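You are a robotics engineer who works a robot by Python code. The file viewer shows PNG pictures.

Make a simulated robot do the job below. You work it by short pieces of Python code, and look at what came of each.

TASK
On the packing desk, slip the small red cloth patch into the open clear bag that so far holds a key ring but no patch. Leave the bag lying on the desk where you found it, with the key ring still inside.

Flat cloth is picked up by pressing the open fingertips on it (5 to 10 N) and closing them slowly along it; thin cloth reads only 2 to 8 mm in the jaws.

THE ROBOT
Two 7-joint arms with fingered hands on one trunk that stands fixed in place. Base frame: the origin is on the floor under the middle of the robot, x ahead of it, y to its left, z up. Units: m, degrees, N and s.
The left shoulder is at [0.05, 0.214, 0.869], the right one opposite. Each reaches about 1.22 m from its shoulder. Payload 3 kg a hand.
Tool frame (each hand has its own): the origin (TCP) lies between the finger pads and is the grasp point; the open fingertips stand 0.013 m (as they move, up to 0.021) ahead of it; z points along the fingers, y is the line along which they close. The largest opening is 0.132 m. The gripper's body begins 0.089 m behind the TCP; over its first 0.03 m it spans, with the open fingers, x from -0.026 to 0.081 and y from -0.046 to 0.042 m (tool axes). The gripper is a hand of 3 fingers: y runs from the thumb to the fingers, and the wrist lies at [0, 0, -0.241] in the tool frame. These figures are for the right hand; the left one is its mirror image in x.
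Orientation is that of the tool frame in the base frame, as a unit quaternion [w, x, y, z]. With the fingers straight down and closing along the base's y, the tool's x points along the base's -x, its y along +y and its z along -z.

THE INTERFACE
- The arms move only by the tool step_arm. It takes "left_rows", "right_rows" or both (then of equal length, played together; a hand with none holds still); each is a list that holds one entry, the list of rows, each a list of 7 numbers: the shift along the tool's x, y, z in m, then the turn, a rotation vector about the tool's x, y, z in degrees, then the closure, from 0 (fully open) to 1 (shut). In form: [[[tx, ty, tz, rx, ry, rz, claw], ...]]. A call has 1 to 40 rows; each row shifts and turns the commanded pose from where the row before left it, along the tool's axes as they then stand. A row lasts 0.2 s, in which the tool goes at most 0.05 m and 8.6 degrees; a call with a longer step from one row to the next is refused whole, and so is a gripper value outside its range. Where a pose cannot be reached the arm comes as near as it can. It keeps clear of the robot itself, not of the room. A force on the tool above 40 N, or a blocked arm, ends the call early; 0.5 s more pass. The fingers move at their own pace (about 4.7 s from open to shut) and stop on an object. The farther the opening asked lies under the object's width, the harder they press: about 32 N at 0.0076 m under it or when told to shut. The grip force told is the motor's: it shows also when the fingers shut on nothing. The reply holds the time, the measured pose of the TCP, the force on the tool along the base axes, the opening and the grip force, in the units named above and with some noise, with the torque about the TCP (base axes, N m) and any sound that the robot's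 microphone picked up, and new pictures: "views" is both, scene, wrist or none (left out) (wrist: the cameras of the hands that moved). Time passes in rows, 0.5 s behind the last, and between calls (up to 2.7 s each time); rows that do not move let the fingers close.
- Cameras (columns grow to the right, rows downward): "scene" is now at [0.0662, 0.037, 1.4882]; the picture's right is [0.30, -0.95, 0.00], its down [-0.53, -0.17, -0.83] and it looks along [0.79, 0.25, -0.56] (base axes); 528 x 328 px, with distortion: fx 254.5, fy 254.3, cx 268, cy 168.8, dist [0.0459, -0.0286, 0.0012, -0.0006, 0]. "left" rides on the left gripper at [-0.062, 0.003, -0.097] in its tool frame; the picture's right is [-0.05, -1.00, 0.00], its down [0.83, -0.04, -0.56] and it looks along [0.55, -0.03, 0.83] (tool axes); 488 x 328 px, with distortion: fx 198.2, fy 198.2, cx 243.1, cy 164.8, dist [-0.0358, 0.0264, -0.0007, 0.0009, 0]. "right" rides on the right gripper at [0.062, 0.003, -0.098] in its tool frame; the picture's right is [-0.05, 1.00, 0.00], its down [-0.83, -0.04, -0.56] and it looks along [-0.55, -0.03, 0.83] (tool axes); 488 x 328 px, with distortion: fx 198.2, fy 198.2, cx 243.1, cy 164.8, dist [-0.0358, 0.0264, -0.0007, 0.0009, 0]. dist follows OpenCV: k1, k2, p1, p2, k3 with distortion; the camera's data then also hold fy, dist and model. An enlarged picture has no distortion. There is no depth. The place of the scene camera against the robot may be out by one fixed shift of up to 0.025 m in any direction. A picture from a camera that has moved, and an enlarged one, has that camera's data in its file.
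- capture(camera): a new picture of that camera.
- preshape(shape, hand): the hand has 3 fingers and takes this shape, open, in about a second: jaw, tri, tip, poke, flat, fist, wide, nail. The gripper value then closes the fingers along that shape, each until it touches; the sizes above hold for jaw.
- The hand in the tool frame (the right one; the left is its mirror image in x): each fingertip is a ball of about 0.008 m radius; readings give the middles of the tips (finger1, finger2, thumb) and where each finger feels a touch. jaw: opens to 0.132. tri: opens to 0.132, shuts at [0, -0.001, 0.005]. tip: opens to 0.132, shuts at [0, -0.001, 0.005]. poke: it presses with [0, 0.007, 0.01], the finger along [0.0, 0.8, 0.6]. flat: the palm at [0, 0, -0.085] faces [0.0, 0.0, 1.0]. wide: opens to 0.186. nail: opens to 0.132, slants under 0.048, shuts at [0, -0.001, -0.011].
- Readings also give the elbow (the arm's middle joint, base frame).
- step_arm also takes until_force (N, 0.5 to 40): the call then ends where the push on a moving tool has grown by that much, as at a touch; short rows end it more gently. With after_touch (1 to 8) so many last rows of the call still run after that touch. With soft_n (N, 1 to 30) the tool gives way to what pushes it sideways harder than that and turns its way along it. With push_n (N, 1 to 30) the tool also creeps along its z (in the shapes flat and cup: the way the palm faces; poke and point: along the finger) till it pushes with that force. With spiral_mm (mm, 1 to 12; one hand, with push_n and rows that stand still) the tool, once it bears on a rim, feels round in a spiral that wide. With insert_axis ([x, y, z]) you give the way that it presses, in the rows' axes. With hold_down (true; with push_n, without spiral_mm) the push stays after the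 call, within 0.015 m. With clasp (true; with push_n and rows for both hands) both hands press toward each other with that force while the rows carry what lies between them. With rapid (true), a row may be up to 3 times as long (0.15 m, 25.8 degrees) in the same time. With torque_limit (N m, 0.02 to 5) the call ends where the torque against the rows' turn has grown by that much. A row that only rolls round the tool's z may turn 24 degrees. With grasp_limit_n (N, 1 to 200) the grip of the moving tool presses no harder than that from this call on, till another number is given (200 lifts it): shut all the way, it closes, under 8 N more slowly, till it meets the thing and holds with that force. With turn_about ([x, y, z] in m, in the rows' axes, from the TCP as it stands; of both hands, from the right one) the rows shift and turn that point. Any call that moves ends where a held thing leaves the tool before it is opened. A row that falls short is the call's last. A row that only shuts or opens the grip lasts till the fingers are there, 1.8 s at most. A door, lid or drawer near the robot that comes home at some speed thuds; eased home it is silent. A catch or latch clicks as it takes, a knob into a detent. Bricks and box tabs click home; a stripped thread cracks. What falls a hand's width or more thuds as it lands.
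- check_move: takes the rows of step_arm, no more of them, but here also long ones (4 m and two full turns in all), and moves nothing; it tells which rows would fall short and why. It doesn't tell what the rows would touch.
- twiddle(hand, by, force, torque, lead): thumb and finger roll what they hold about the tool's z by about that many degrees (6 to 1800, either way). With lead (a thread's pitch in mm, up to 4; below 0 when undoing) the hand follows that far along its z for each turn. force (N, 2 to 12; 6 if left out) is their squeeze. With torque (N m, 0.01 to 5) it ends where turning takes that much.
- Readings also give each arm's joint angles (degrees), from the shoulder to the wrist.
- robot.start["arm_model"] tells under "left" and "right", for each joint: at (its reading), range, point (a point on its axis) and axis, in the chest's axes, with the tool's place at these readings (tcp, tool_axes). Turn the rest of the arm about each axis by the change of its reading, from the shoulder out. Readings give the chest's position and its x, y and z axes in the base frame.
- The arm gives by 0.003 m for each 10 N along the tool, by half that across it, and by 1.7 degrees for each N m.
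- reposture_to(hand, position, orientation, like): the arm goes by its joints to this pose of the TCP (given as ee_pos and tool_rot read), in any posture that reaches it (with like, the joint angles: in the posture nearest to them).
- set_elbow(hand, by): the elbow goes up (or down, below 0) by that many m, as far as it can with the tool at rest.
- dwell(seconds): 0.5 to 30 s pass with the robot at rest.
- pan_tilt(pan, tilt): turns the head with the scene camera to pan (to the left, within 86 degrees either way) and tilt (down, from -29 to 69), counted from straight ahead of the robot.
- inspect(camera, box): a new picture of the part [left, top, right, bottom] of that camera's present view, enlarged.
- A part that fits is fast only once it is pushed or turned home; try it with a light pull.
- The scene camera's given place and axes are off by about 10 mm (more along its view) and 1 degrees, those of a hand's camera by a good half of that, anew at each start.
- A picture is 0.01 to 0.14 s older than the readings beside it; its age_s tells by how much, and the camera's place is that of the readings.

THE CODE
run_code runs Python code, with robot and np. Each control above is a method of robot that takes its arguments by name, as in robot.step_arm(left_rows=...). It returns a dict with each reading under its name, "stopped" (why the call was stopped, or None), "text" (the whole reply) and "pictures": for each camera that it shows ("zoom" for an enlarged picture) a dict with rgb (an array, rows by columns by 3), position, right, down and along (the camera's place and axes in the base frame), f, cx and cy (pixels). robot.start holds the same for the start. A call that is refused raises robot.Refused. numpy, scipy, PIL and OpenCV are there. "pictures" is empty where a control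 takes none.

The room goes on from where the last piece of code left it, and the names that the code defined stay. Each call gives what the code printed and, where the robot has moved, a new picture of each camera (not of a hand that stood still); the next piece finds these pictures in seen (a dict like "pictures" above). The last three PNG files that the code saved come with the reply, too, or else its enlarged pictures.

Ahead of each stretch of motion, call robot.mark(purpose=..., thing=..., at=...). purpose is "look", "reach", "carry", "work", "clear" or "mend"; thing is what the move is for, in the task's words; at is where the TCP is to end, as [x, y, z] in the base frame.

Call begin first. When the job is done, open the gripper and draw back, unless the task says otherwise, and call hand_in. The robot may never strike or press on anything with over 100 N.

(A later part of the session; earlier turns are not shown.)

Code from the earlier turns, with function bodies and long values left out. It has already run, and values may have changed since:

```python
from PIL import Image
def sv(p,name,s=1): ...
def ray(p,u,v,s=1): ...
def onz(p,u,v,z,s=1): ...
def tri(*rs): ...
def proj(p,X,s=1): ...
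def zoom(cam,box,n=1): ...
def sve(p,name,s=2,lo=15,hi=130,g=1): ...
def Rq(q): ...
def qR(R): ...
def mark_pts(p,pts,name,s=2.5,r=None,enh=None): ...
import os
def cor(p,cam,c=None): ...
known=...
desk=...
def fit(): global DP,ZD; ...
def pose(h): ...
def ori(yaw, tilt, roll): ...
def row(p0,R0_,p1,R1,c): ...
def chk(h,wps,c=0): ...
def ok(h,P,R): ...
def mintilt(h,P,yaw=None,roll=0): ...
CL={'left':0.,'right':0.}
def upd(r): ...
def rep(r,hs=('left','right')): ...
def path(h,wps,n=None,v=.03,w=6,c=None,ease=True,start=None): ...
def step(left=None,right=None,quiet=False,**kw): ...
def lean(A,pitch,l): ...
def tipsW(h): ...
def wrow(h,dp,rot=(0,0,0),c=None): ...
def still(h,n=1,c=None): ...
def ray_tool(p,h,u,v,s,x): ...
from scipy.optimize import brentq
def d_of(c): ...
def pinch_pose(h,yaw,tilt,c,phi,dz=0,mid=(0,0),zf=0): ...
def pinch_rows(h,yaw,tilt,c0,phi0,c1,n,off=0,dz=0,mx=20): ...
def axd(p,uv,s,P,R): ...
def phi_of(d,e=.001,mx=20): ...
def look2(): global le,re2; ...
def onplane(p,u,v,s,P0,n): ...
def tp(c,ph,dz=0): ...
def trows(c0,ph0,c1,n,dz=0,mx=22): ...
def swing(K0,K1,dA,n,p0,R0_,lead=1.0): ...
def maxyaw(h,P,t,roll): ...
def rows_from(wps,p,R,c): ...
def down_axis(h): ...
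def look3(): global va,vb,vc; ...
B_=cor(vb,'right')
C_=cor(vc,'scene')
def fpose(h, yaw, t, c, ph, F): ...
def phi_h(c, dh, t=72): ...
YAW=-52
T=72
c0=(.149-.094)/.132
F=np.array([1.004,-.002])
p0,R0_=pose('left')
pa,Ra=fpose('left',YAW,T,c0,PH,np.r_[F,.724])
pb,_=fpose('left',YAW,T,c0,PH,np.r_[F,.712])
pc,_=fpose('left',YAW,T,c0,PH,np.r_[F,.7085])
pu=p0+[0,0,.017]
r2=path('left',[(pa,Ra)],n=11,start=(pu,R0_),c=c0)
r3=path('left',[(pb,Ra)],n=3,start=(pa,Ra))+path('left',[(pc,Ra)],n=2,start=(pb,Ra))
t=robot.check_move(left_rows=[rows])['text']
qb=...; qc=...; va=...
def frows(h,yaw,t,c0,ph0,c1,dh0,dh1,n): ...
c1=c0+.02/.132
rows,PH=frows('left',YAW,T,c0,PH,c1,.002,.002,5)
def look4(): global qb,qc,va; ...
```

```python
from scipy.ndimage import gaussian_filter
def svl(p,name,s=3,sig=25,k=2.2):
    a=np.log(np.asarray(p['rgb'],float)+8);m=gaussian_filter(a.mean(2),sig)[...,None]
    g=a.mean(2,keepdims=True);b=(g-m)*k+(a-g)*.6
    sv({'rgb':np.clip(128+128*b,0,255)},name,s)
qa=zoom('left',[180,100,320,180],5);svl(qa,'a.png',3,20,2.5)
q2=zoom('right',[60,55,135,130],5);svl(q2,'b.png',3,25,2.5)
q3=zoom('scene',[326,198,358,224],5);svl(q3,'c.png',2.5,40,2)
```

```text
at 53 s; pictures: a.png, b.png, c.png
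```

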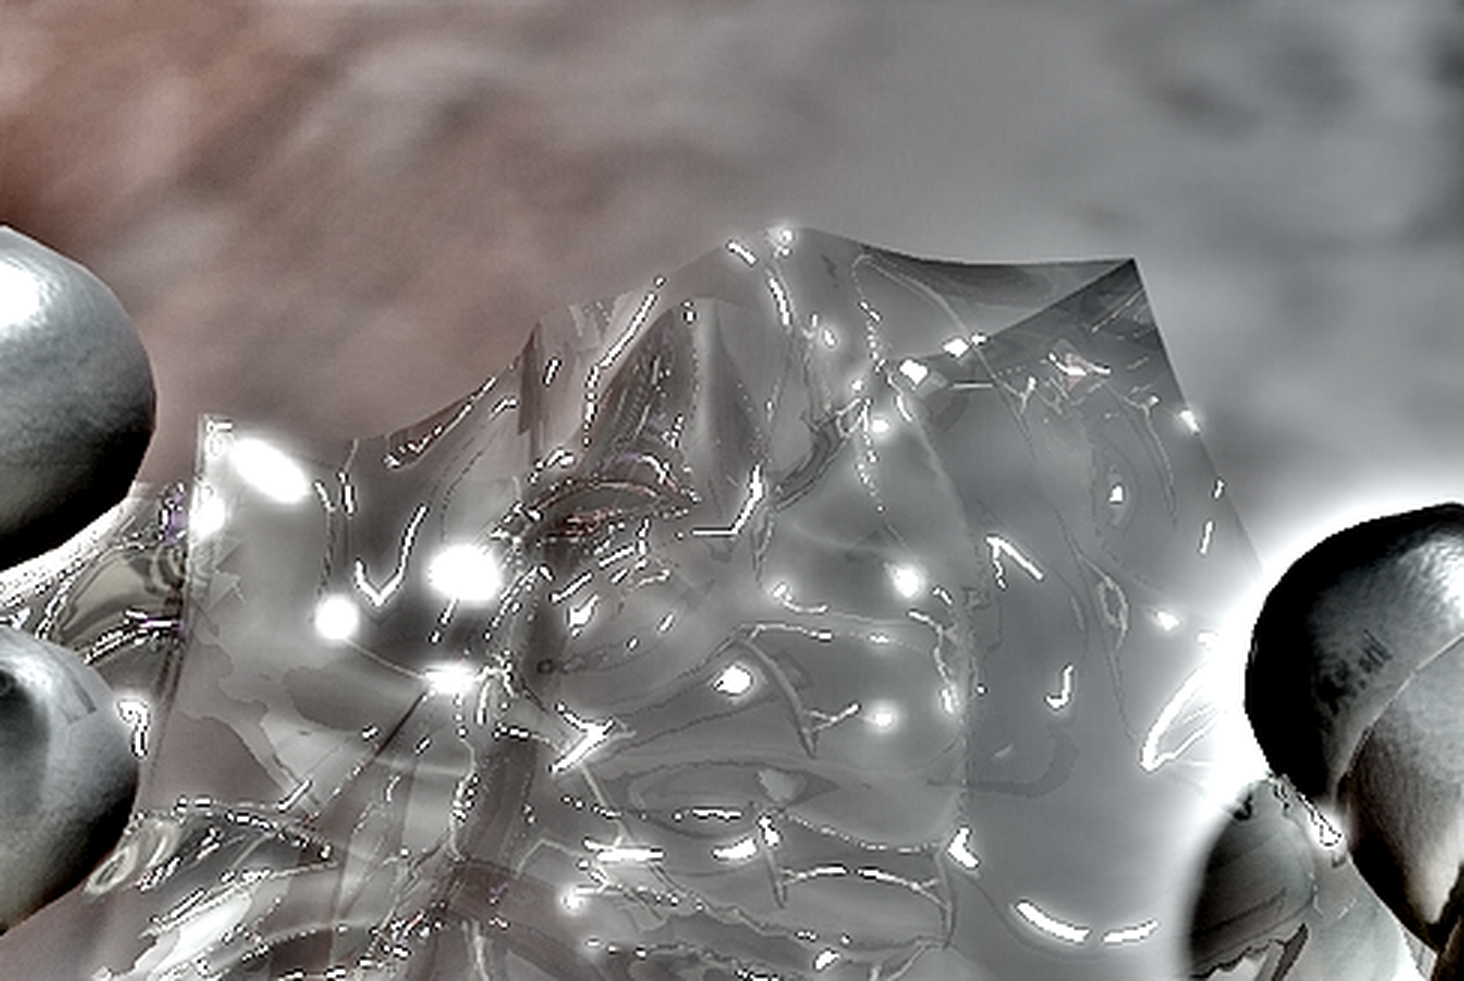

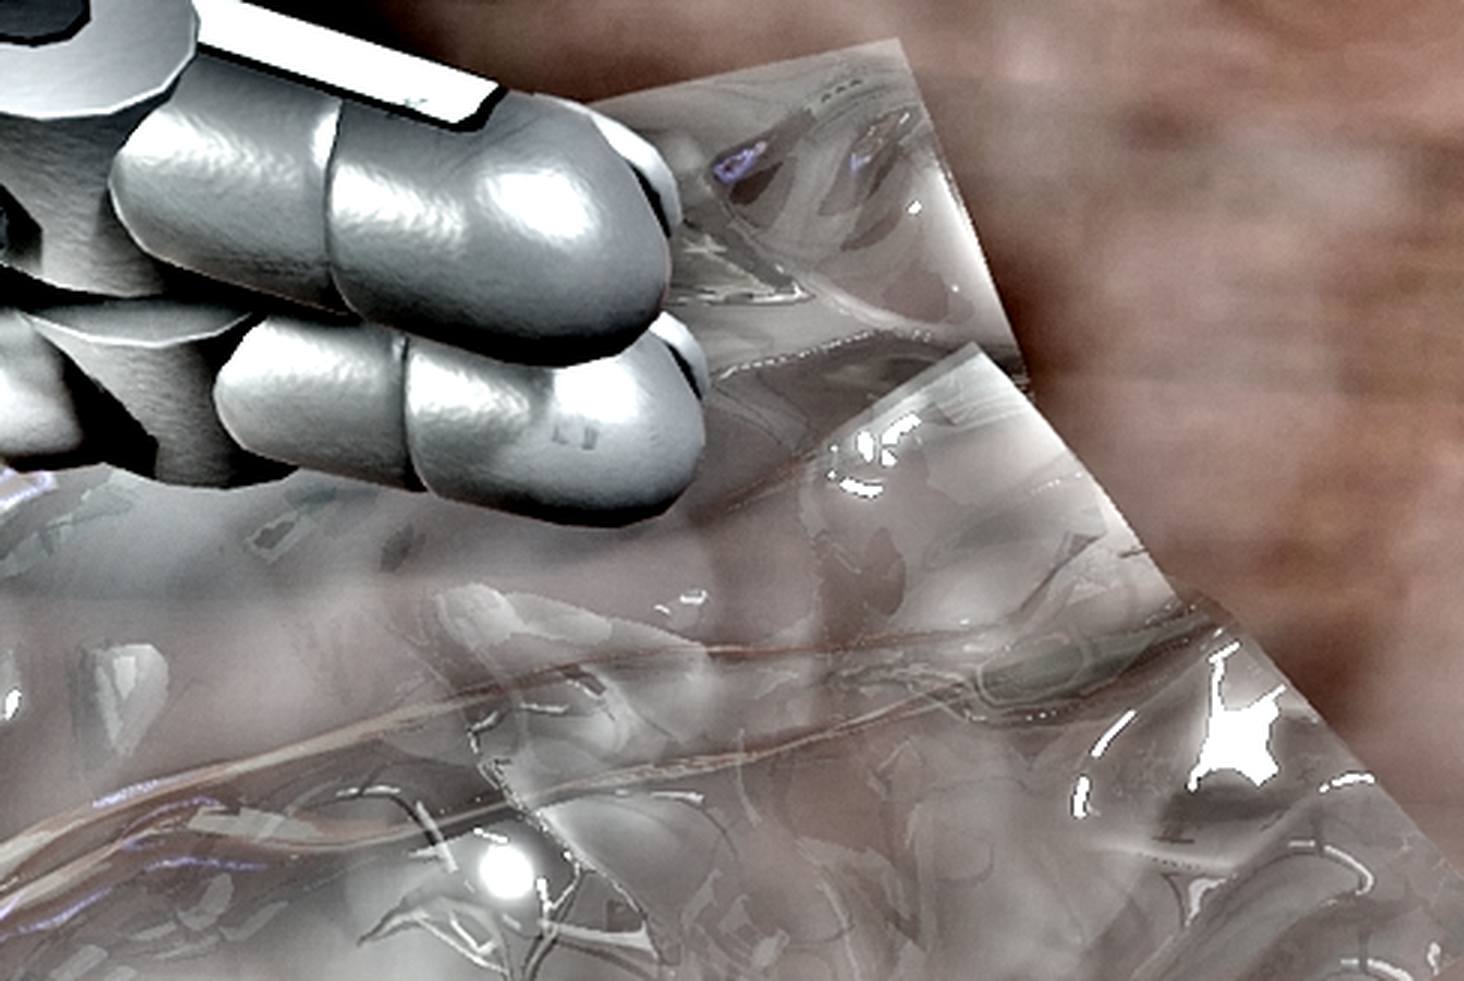

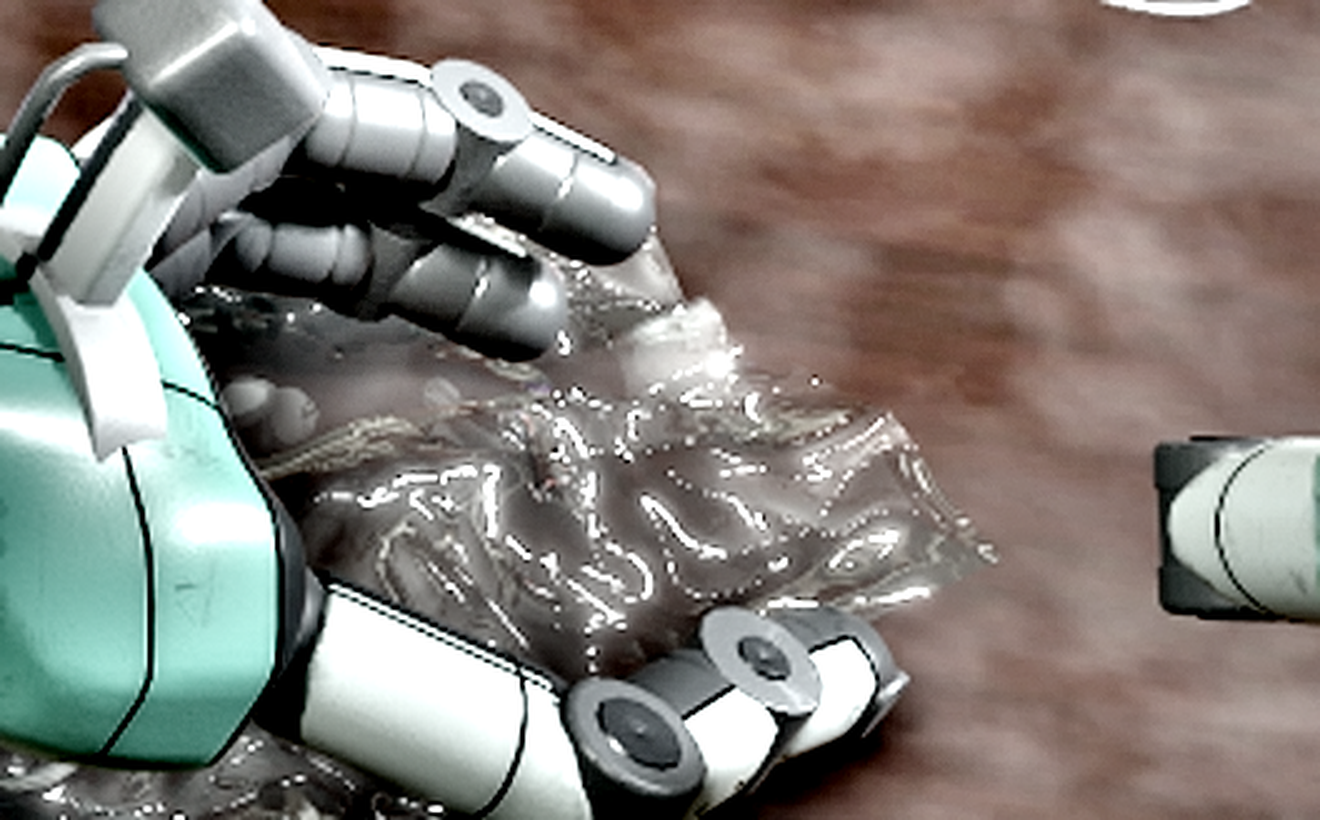

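```python
tw=tipsW('left');twr=tipsW('right')
zf1=zoom('right',[180,125,230,175]);zf2=zoom('right',[262,110,320,185])
ims=[]
for p,cam,pts in((qb,'right',tw),(va,'left',tw),(zf1,'right',twr),(zf2,'right',twr)):
    mark_pts(cor(p,cam),pts,'t.png',s=1.5,r=0.008,enh=(0,130));ims.append(np.array(Image.open('t.png'))[:480,:730])
    print([proj(cor(p,cam),t,1.5).round() for t in pts])
os.remove('t.png')
Image.fromarray(np.vstack([np.hstack(ims[:2]),np.hstack(ims[2:])])).save('a.png')
zp=zoom('left',[270,45,380,112],2);sv(zp,'b.png',2)
zq=zoom('right',[195,90,270,175],2);sv(zq,'c.png',2)
print('corner',tri(ray(cor(qa,'left'),1135,260,3),ray(cor(qb,'right'),1016,514,3),ray(cor(q3,'scene'),1000,560,2.5)))
print('pleat',tri(ray(cor(qa,'left'),203,415,3),ray(cor(q2,'right'),975,343,3),ray(cor(q3,'scene'),708,297,2.5)))
```

```text
[array([253.,  82.]), array([268., 125.]), array([395., 342.])]
[array([191., 162.]), array([189., 254.]), array([537., 232.])]
[array([1140.,   55.]), array([1123.,  397.]), array([272., 278.])]
[array([318., 135.]), array([307., 363.]), array([-259.,  284.])]
corner (array([ 0.9757, -0.0712,  0.7066]), [0.001295617934307193, 0.0006404442954066336, 0.0008438994055305403])
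pleat (array([ 1.0169, -0.0288,  0.7079]), [0.0010246236274314376, 0.0002226056460075851, 0.0008534621866681041])
at 53 s; pictures: a.png, b.png, c.png
```

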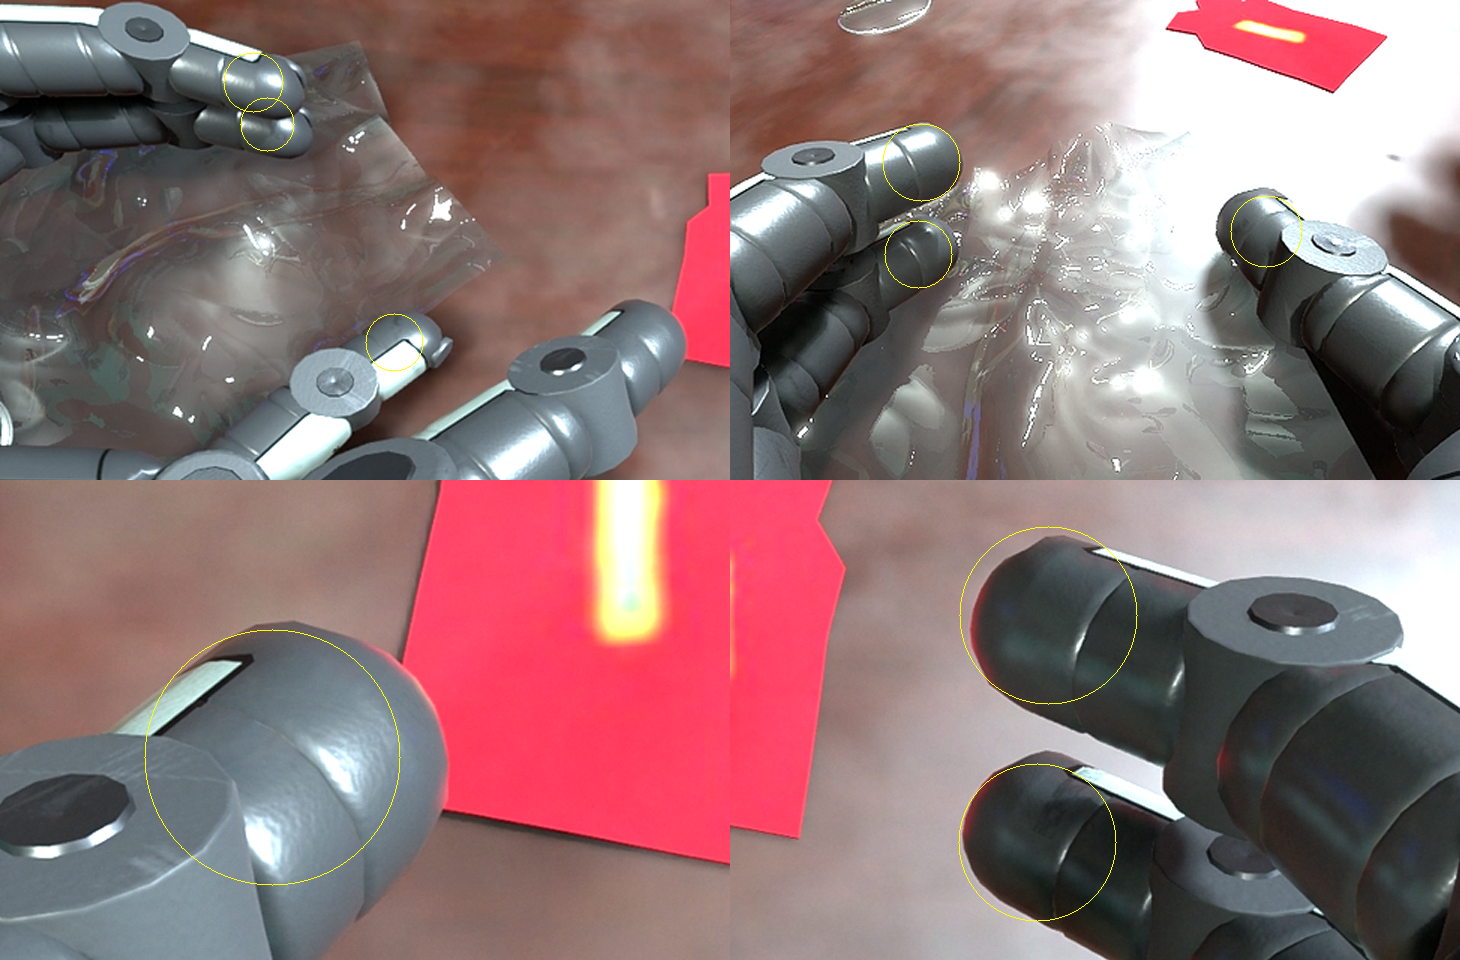

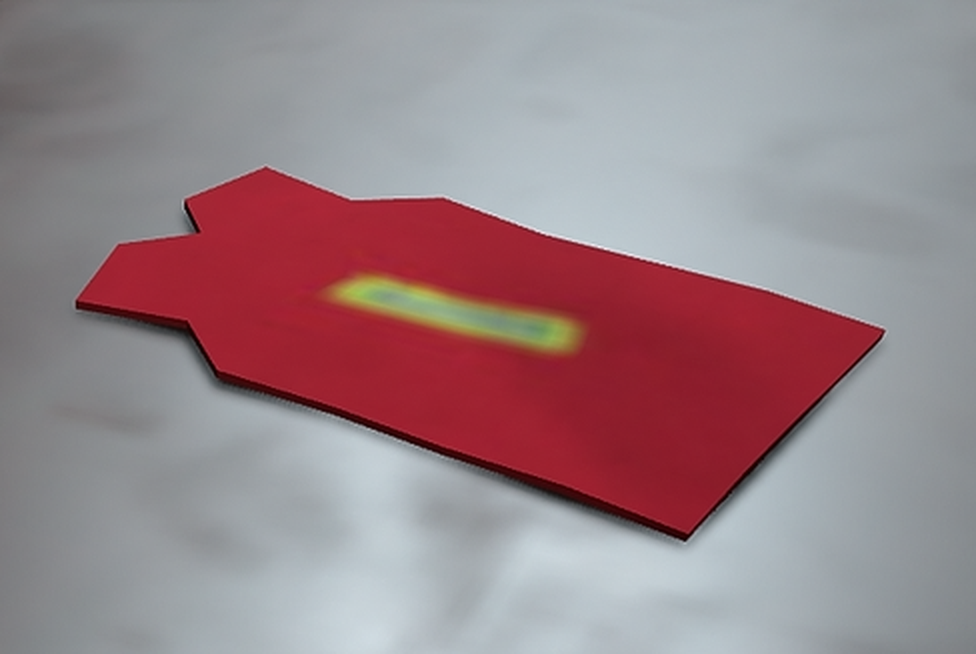

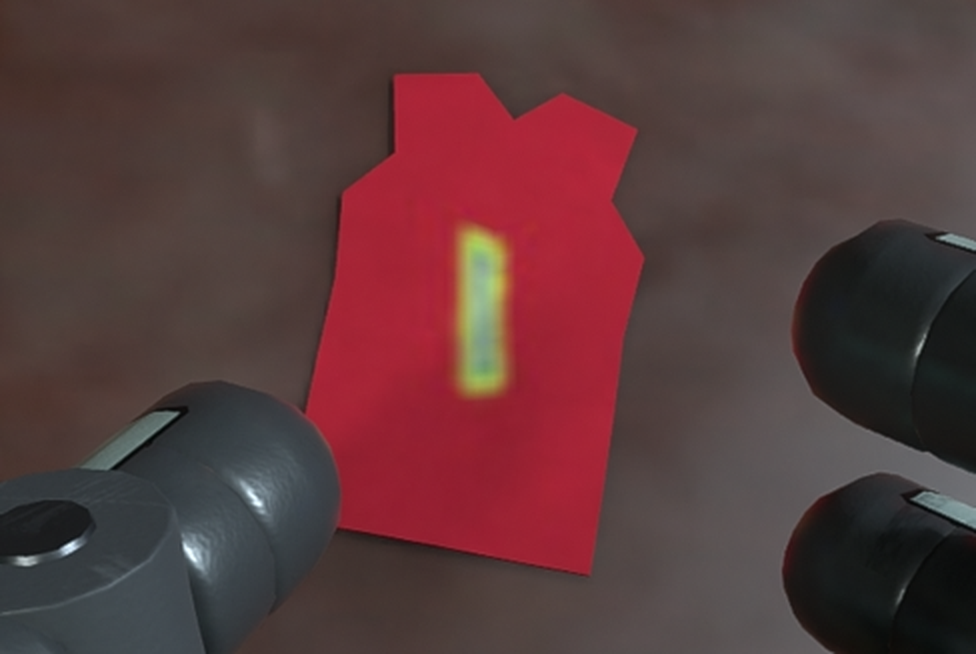

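```python
known+=[('right',qb,1.5,(274,85),tw[0],.0015),('right',qb,1.5,(286,130),tw[1],.0015),('right',qb,1.5,(409,343),tw[2],.0015),
('right',zf2,1.5,(325,140),twr[0],.0007),('right',zf2,1.5,(310,350),twr[1],.0007),('right',zf1,1.5,(305,283),twr[2],.001),
('left',va,1.5,(194,162),tw[0],.0007),('left',va,1.5,(194,250),tw[1],.0007),('left',va,1.5,(526,228),tw[2],.001)]
desk[4].append(('left',zp,2,(687,535)));desk[5]+=[('left',zp,2,(884,330)),('right',zq,2,(591,574))]
desk[6]+=[('left',zp,2,(76,301)),('right',zq,2,(394,75))];desk[7]+=[('left',zp,2,(266,167)),('right',zq,2,(638,130))]
ZFIX=.7003;fit();ZD=.6992
A_=cor(qa,'left')
cn=tri(ray(A_,1135,260,3),ray(cor(qb,'right'),1016,514,3),ray(cor(q3,'scene'),1000,560,2.5));print('corner',cn)
pl=tri(ray(A_,203,415,3),ray(cor(q2,'right'),975,343,3),ray(cor(q3,'scene'),708,297,2.5));print('pleat',pl)
print('crest',tri(ray(A_,790,228,3),ray(cor(q3,'scene'),885,410,2.5),ray(cor(qb,'right'),915,405,3)))
o=cor(qb,'right')['position'];n=np.cross(cn[0]-o,ray(cor(qb,'right'),880,372,3)[1])
for nm,pts in(('top',[(950,263),(790,228),(660,275),(550,310),(380,438)]),('bot',[(1000,333),(880,380),(790,370),(690,298),(560,420)])):
    print(nm);print(np.array([onplane(A_,*uv,3,cn[0],n) for uv in pts]).T)
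```

```text
cost 37.46701017725968 zd 0.7004299385115589 +- 0.0005491564377906804 maxres 2.6975156010695667
scene [ 0.0184 -0.0114  0.0182] [ 0.404  -0.3366  0.0193]
right [-0.0021  0.0002 -0.0038] [-0.9683  0.6484 -0.1676]
left [-0.0025  0.001   0.0114] [ 0.1281 -0.4956 -0.2302]
[[ 0.9189 -0.0596]
 [ 0.9583  0.005 ]
 [ 0.9465  0.0449]
 [ 0.9717  0.0269]
 [ 0.9504 -0.1183]
 [ 0.9455 -0.1581]
 [ 1.0156 -0.1282]
 [ 1.0114 -0.163 ]
 [ 1.1317 -0.086 ]
 [ 1.259  -0.188 ]
 [ 1.1997  0.0492]
 [ 1.2683  0.0613]
 [ 0.8664 -0.133 ]
 [ 0.8932  0.0727]
 [ 1.1156  0.1683]
 [ 0.8139  0.3523]
 [ 0.8691  0.3067]]
corner (array([ 0.9747, -0.0704,  0.7082]), [0.0009125734725283937, 0.0003497069687266825, 0.0005993411612058838])
pleat (array([ 1.0159, -0.0279,  0.7094]), [0.0006490325116526446, 9.17759907936201e-05, 0.0006856440998807233])
crest (array([ 0.9892, -0.0543,  0.7156]), [0.001284944911483073, 0.0022020768725758075, 0.003119145765828997])
top
[[ 0.9829  0.9891  0.9946  0.9993  1.0081]
 [-0.0606 -0.0529 -0.0472 -0.0423 -0.0344]
 [ 0.7124  0.7179  0.7161  0.715   0.7068]]
bot
[[ 0.9811  0.9866  0.9904  0.9937  1.0006]
 [-0.064  -0.0584 -0.0538 -0.0486 -0.0428]
 [ 0.7052  0.7029  0.7056  0.7137  0.7052]]
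at 53 s; pictures: none, as the robot has not moved
```

```python
q4=zoom('scene',[305,205,345,237],4);svl(q4,'a.png',2.5,40,2)
C_=cor(qc,'scene')
NR=onz(C_,385,715,.704,2.7);BE=onz(C_,255,540,.703,2.7);FR=cn[0]
FL=onz(cor(q2,'right'),898,38,.702,3)
print('NR',NR,'BE',BE,'FL',FL,'ring',onz(C_,470,510,.702,2.7),'seam',onz(cor(qb,'right'),870,605,.706,3))
print('bottom edge az',np.degrees(np.arctan2(*(BE-NR)[1::-1])),'seam az',np.degrees(np.arctan2(*(FR-NR)[1::-1])),np.linalg.norm(FR-NR),'lip az',np.degrees(np.arctan2(*(FL-FR)[1::-1])))
Lk=robot.capture(camera='left')['pictures']['left'];sve(Lk,'b.png',3,5,120)
```

```text
NR [0.8407 0.0661 0.704 ] BE [0.8829 0.1006 0.703 ] FL [ 1.0472 -0.0136  0.702 ] ring [0.907 0.058 0.702] seam [ 0.9588 -0.0519  0.706 ]
bottom edge az 39.30045748129973 seam az -45.539825532166645 0.19123308332243494 lip az 38.001591734645444
at 53 s; pictures: a.png, b.png
```

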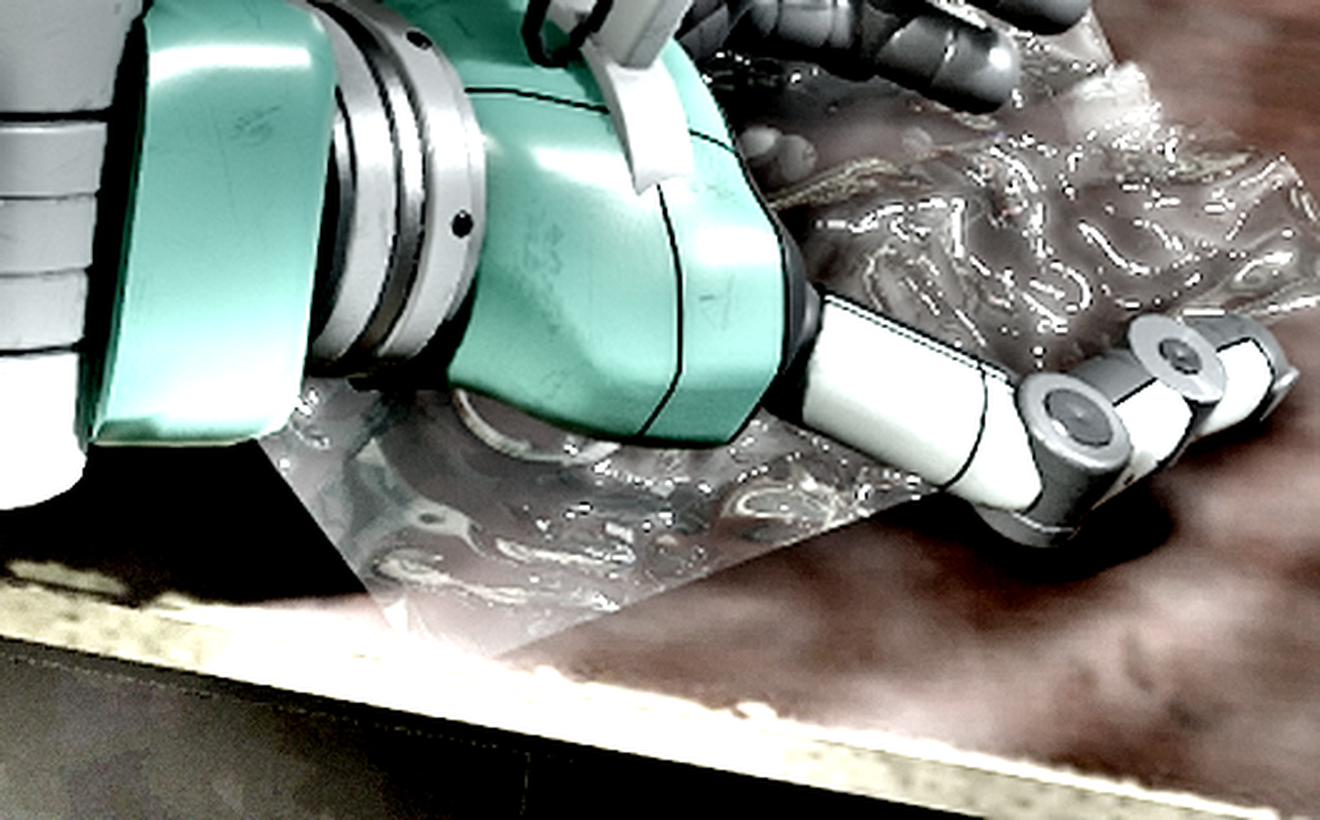

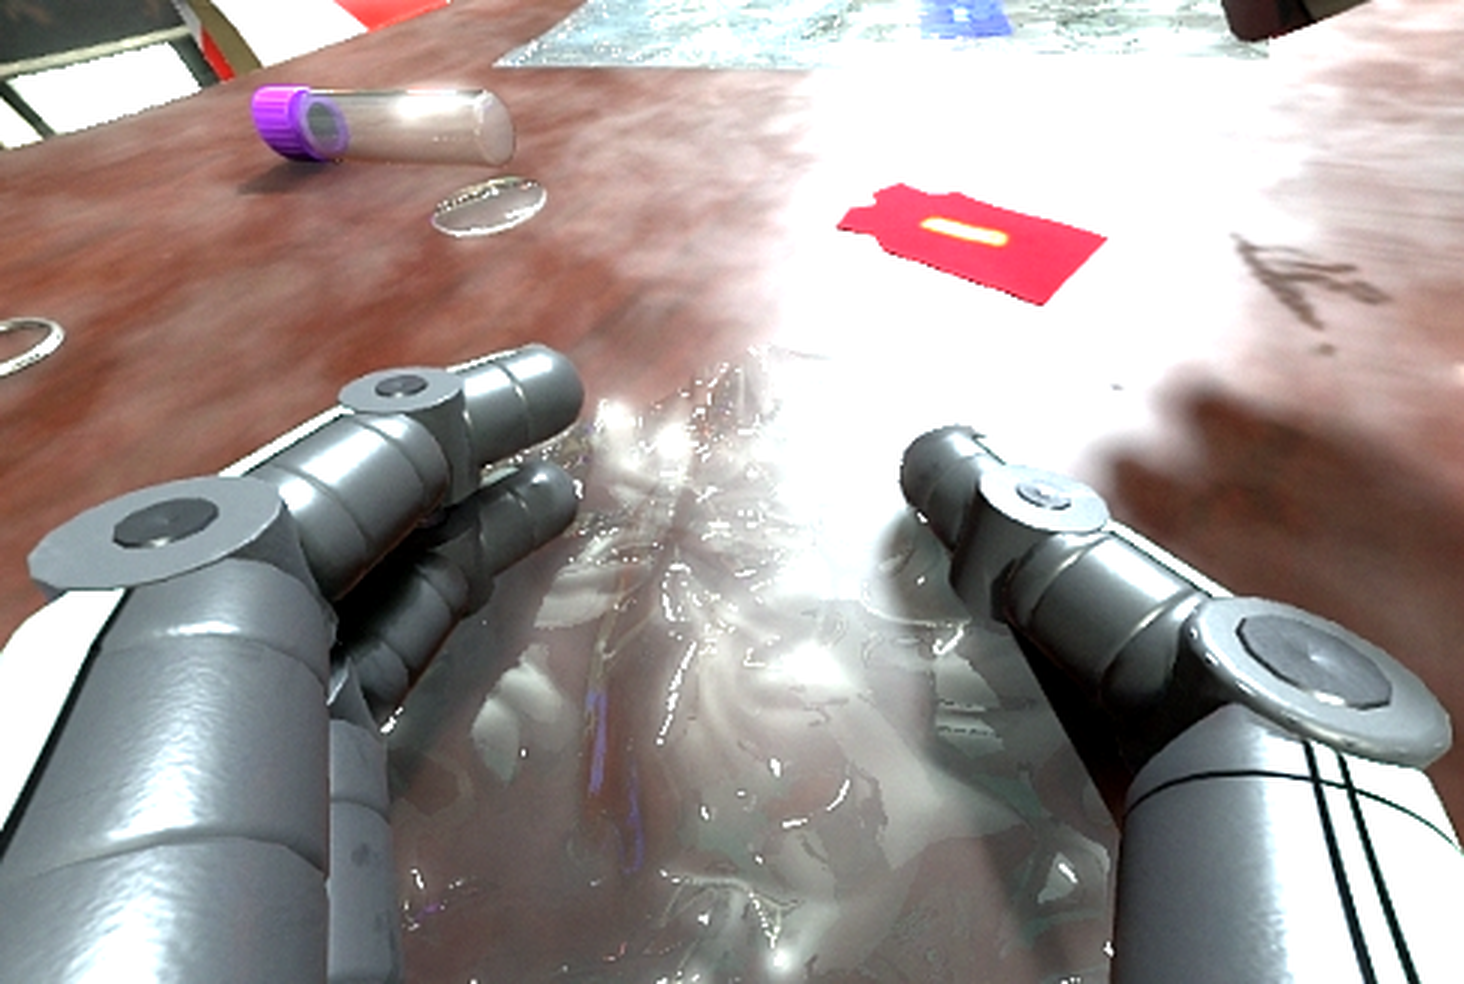

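```python
def uv(A):return np.array([np.cos(np.radians(A)),np.sin(np.radians(A))]),np.array([-np.sin(np.radians(A)),np.cos(np.radians(A))])
u,v=uv(-51);YAW=-20;c0=(.149-.045)/.132;PH=phi_h(c0,.0011)
F=FR[:2]-.103*u+.084*v
p0,R0_=pose('left');pu=p0+[-.003,.003,.02]
pa,Ra=fpose('left',YAW,T,c0,PH,np.r_[F,.727]);pc,_=fpose('left',YAW,T,c0,PH,np.r_[F,.7085])
rows=path('left',[(pu,R0_)],n=3,start=(p0-[0,0,.001],R0_))
r2=path('left',[(pa,Ra)],n=8,start=(pu,R0_),c=c0)
r3=path('left',[(pc,Ra)],n=5,start=(pa,Ra))
for x in r3:x[6]=c0
rows+=r2+r3
K0=np.r_[FR[:2]-.12*u+.055*v,0];u2,v2=uv(-91);K1=np.r_[np.array([.884,-.058])-.12*u2+.055*v2,0]
w=swing(K0,K1,-40,14,pc,Ra);rs=rows_from(w,pc,Ra,c0)
t=robot.check_move(left_rows=[rows+rs])['text'];print(t,PH,w[-1][0])
if t.startswith('every'):
    robot.mark(purpose='reach',thing='the middle of the clear bag',at=[float(x) for x in pc])
    r=step(left=rows);print(tipsW('left'))
    if r['stopped'] is None:
        robot.mark(purpose='work',thing='turn the clear bag so its mouth faces the right hand',at=[float(x) for x in w[-1][0]])
        r=step(left=still('left',3)+rs,push_n=5,insert_axis=down_axis('left'));print(tipsW('left'))
    va=zoom('left',[150,40,488,270],2);sv(va,'a.png',3)
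    vb=zoom('right',[0,60,260,300],2);sve(vb,'b.png',3,10,130)
    qc=zoom('scene',[300,195,366,240],3);sve(qc,'c.png',2.7,15,110)
```

```text
every row is in reach
left fingertips at the last pose, as now bent (base frame): [[0.98, 0.04, 0.733], [0.984, 0.05, 0.711], [0.915, 0.014, 0.705]] 13.896513017111738 [0.9474 0.0338 0.7161]
stopped: None t 57.3
left {'ee_pos': [0.9632, 0.0406, 0.7152], 'tool_rot': [0.586, 0.236, 0.775, -0.032], 'force': [0.2, -0.4, 2.1], 'torque': [-0.01, 0.02, 0.0], 'width': 0.0282, 'finger_force': 0.0, 'shape': 'jaw', 'fingertips': [[-0.0115, 0.0216, 0.0046], [0.0121, 0.0209, 0.0044], [0.0005, -0.0227, 0.0041]], 'joint angles': [-46.4, 30.0, 28.7, 11.3, 125.9, 12.4, -66.8], "joints allow a turn about the tool's z of": [140.0, -260.0]}
[array([0.9783, 0.0545, 0.7293]), array([0.9731, 0.0617, 0.7074]), array([0.9576, 0.0193, 0.7083])]
stopped: None t 61.3
left {'ee_pos': [0.9447, 0.0334, 0.7156], 'tool_rot': [0.54, 0.482, 0.651, -0.231], 'force': [0.3, -0.3, 4.6], 'torque': [-0.03, -0.02, 0.0], 'width': 0.0286, 'finger_force': 0.1, 'shape': 'jaw', 'fingertips': [[-0.0116, 0.0217, 0.0049], [0.0119, 0.0221, 0.0043], [0.0, -0.0245, 0.0039]], 'touch': [None, None, [0.0061, -0.026, 0.0118]], 'joint angles': [-11.2, 34.2, 12.2, 3.7, 85.4, 23.0, -35.5], "joints allow a turn about the tool's z of": [140.0, -210.0]}
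[array([0.9655, 0.0343, 0.7296]), array([0.9667, 0.0439, 0.7081]), array([0.9251, 0.0197, 0.709 ])]
at 61 s; pictures: scene, left, a.png, b.png, c.png
```

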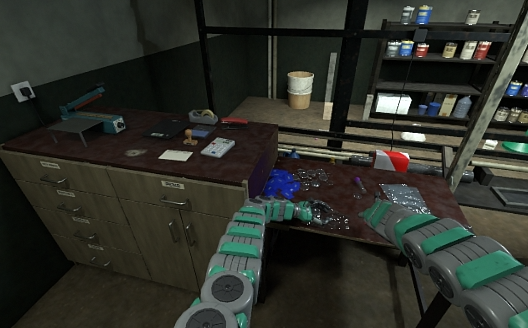

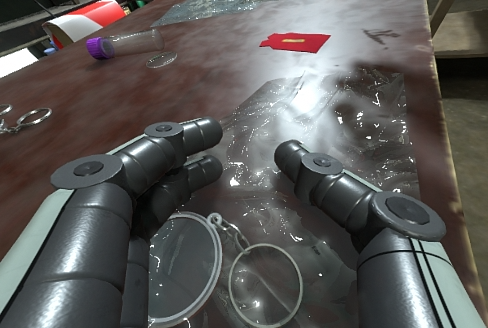

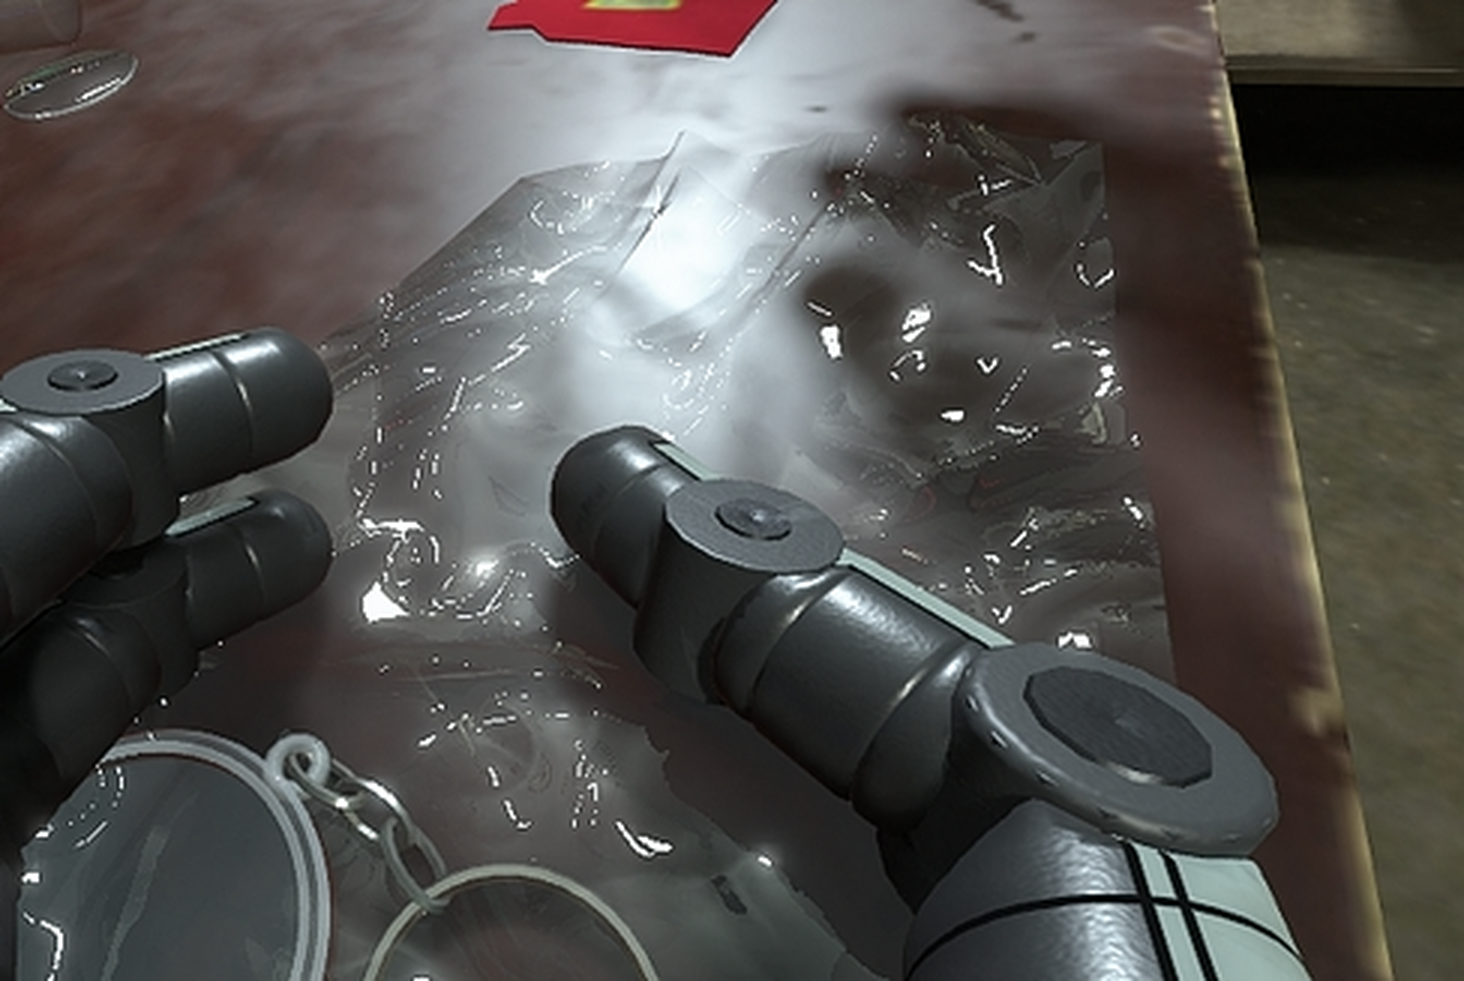

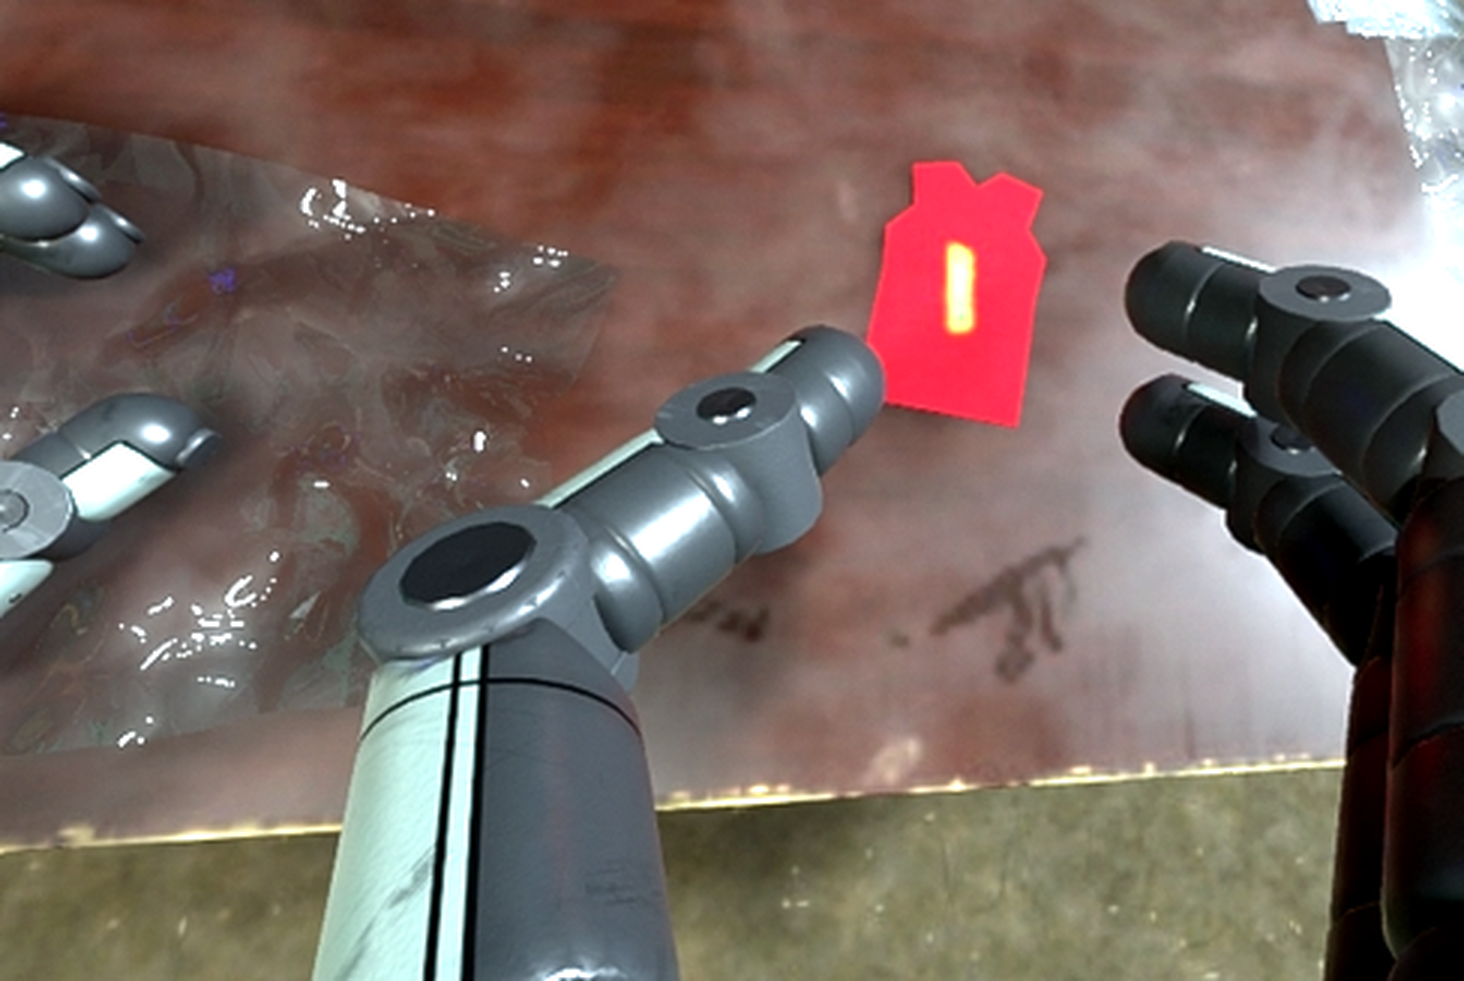

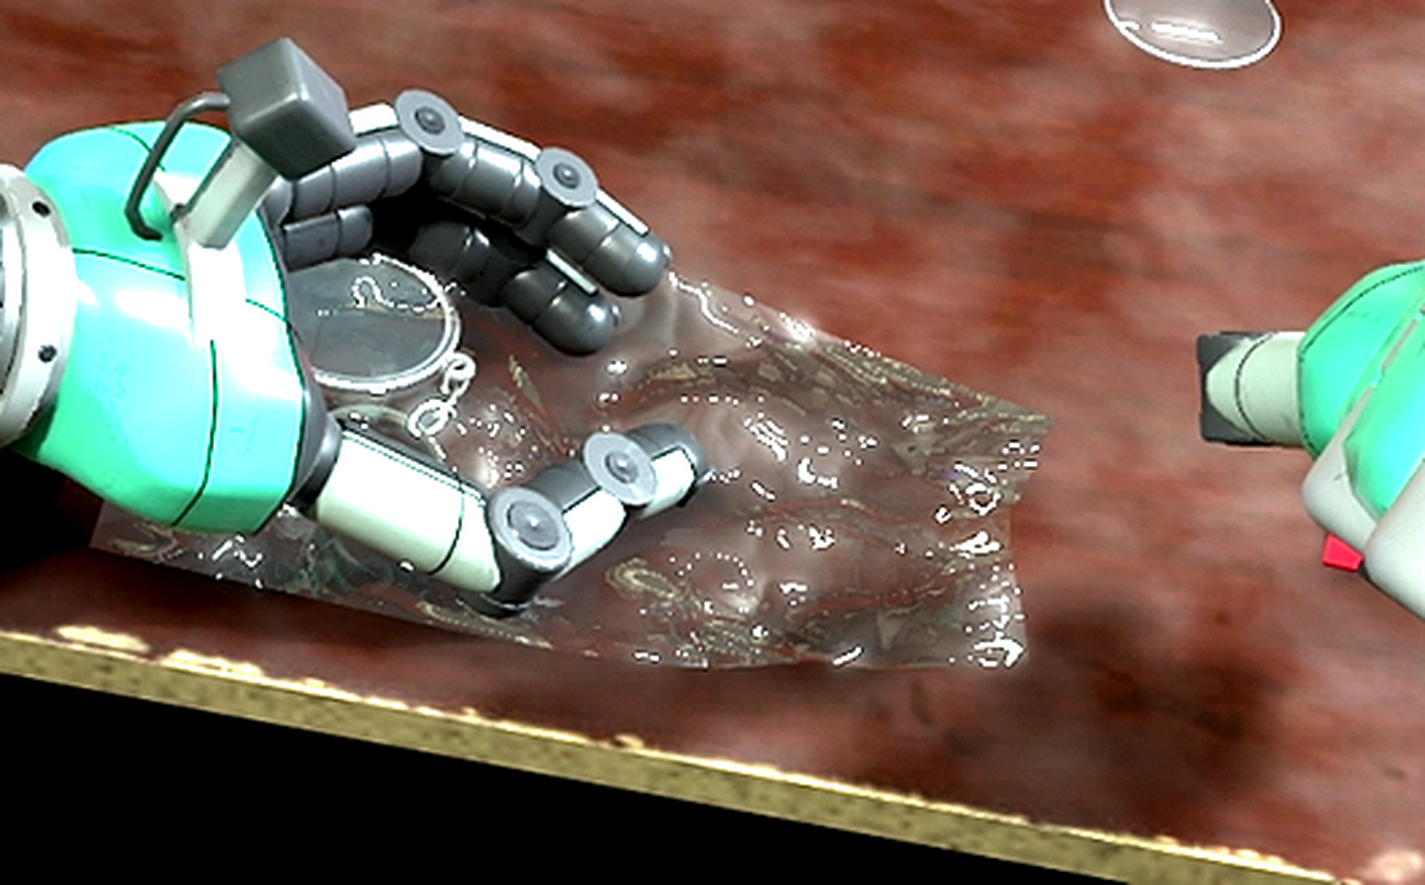

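```python
HR=50;TR=70;cr=(.149-.040)/.132;PHR=phi_h(cr,.014,TR)
pa,Ra=fpose('right',HR,TR,cr,PHR,[.91,-.105,.722])
rows=path('right',[(pa,Ra)],c=cr)
t=robot.check_move(right_rows=[rows])['text'];print(t,PHR,len(rows))
if t.startswith('every'):
    robot.mark(purpose='reach',thing='the gap in the mouth of the clear bag',at=[float(x) for x in pa])
    r=step(right=rows);print(tipsW('right'));print(r['left_force'])
    vb=zoom('right',[80,40,330,210],3);sve(vb,'a.png',3,10,130)
    qa=zoom('left',[250,50,420,130],4);svl(qa,'b.png',3,20,2)
    qc=zoom('scene',[320,205,366,240],3);sve(qc,'c.png',2.7,15,110)
```

```text
every row is in reach
right fingertips at the last pose, as now bent (base frame): [[0.922, -0.105, 0.743], [0.915, -0.111, 0.72], [0.877, -0.074, 0.736]] -3.7336059020060532 11
stopped: None t 63.8
right {'ee_pos': [0.8949, -0.0945, 0.7355], 'tool_rot': [-0.257, 0.754, 0.323, 0.512], 'force': [0.3, -0.2, -0.9], 'torque': [-0.02, -0.01, -0.02], 'width': 0.0227, 'finger_force': 0.0, 'shape': 'jaw', 'fingertips': [[0.0122, 0.0204, 0.0047], [-0.012, 0.02, 0.0051], [0.0011, -0.0214, 0.0032]], 'joint angles': [35.7, 27.7, -19.7, 13.1, -68.4, -16.4, 138.1], "joints allow a turn about the tool's z of": [40.0, -350.0]}
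[array([ 0.9163, -0.1019,  0.7442]), array([ 0.9098, -0.1067,  0.7214]), array([ 0.8811, -0.0778,  0.7366])]
[-1.1, 0.8, 7.1]
at 64 s; pictures: scene, right, a.png, b.png, c.png
```

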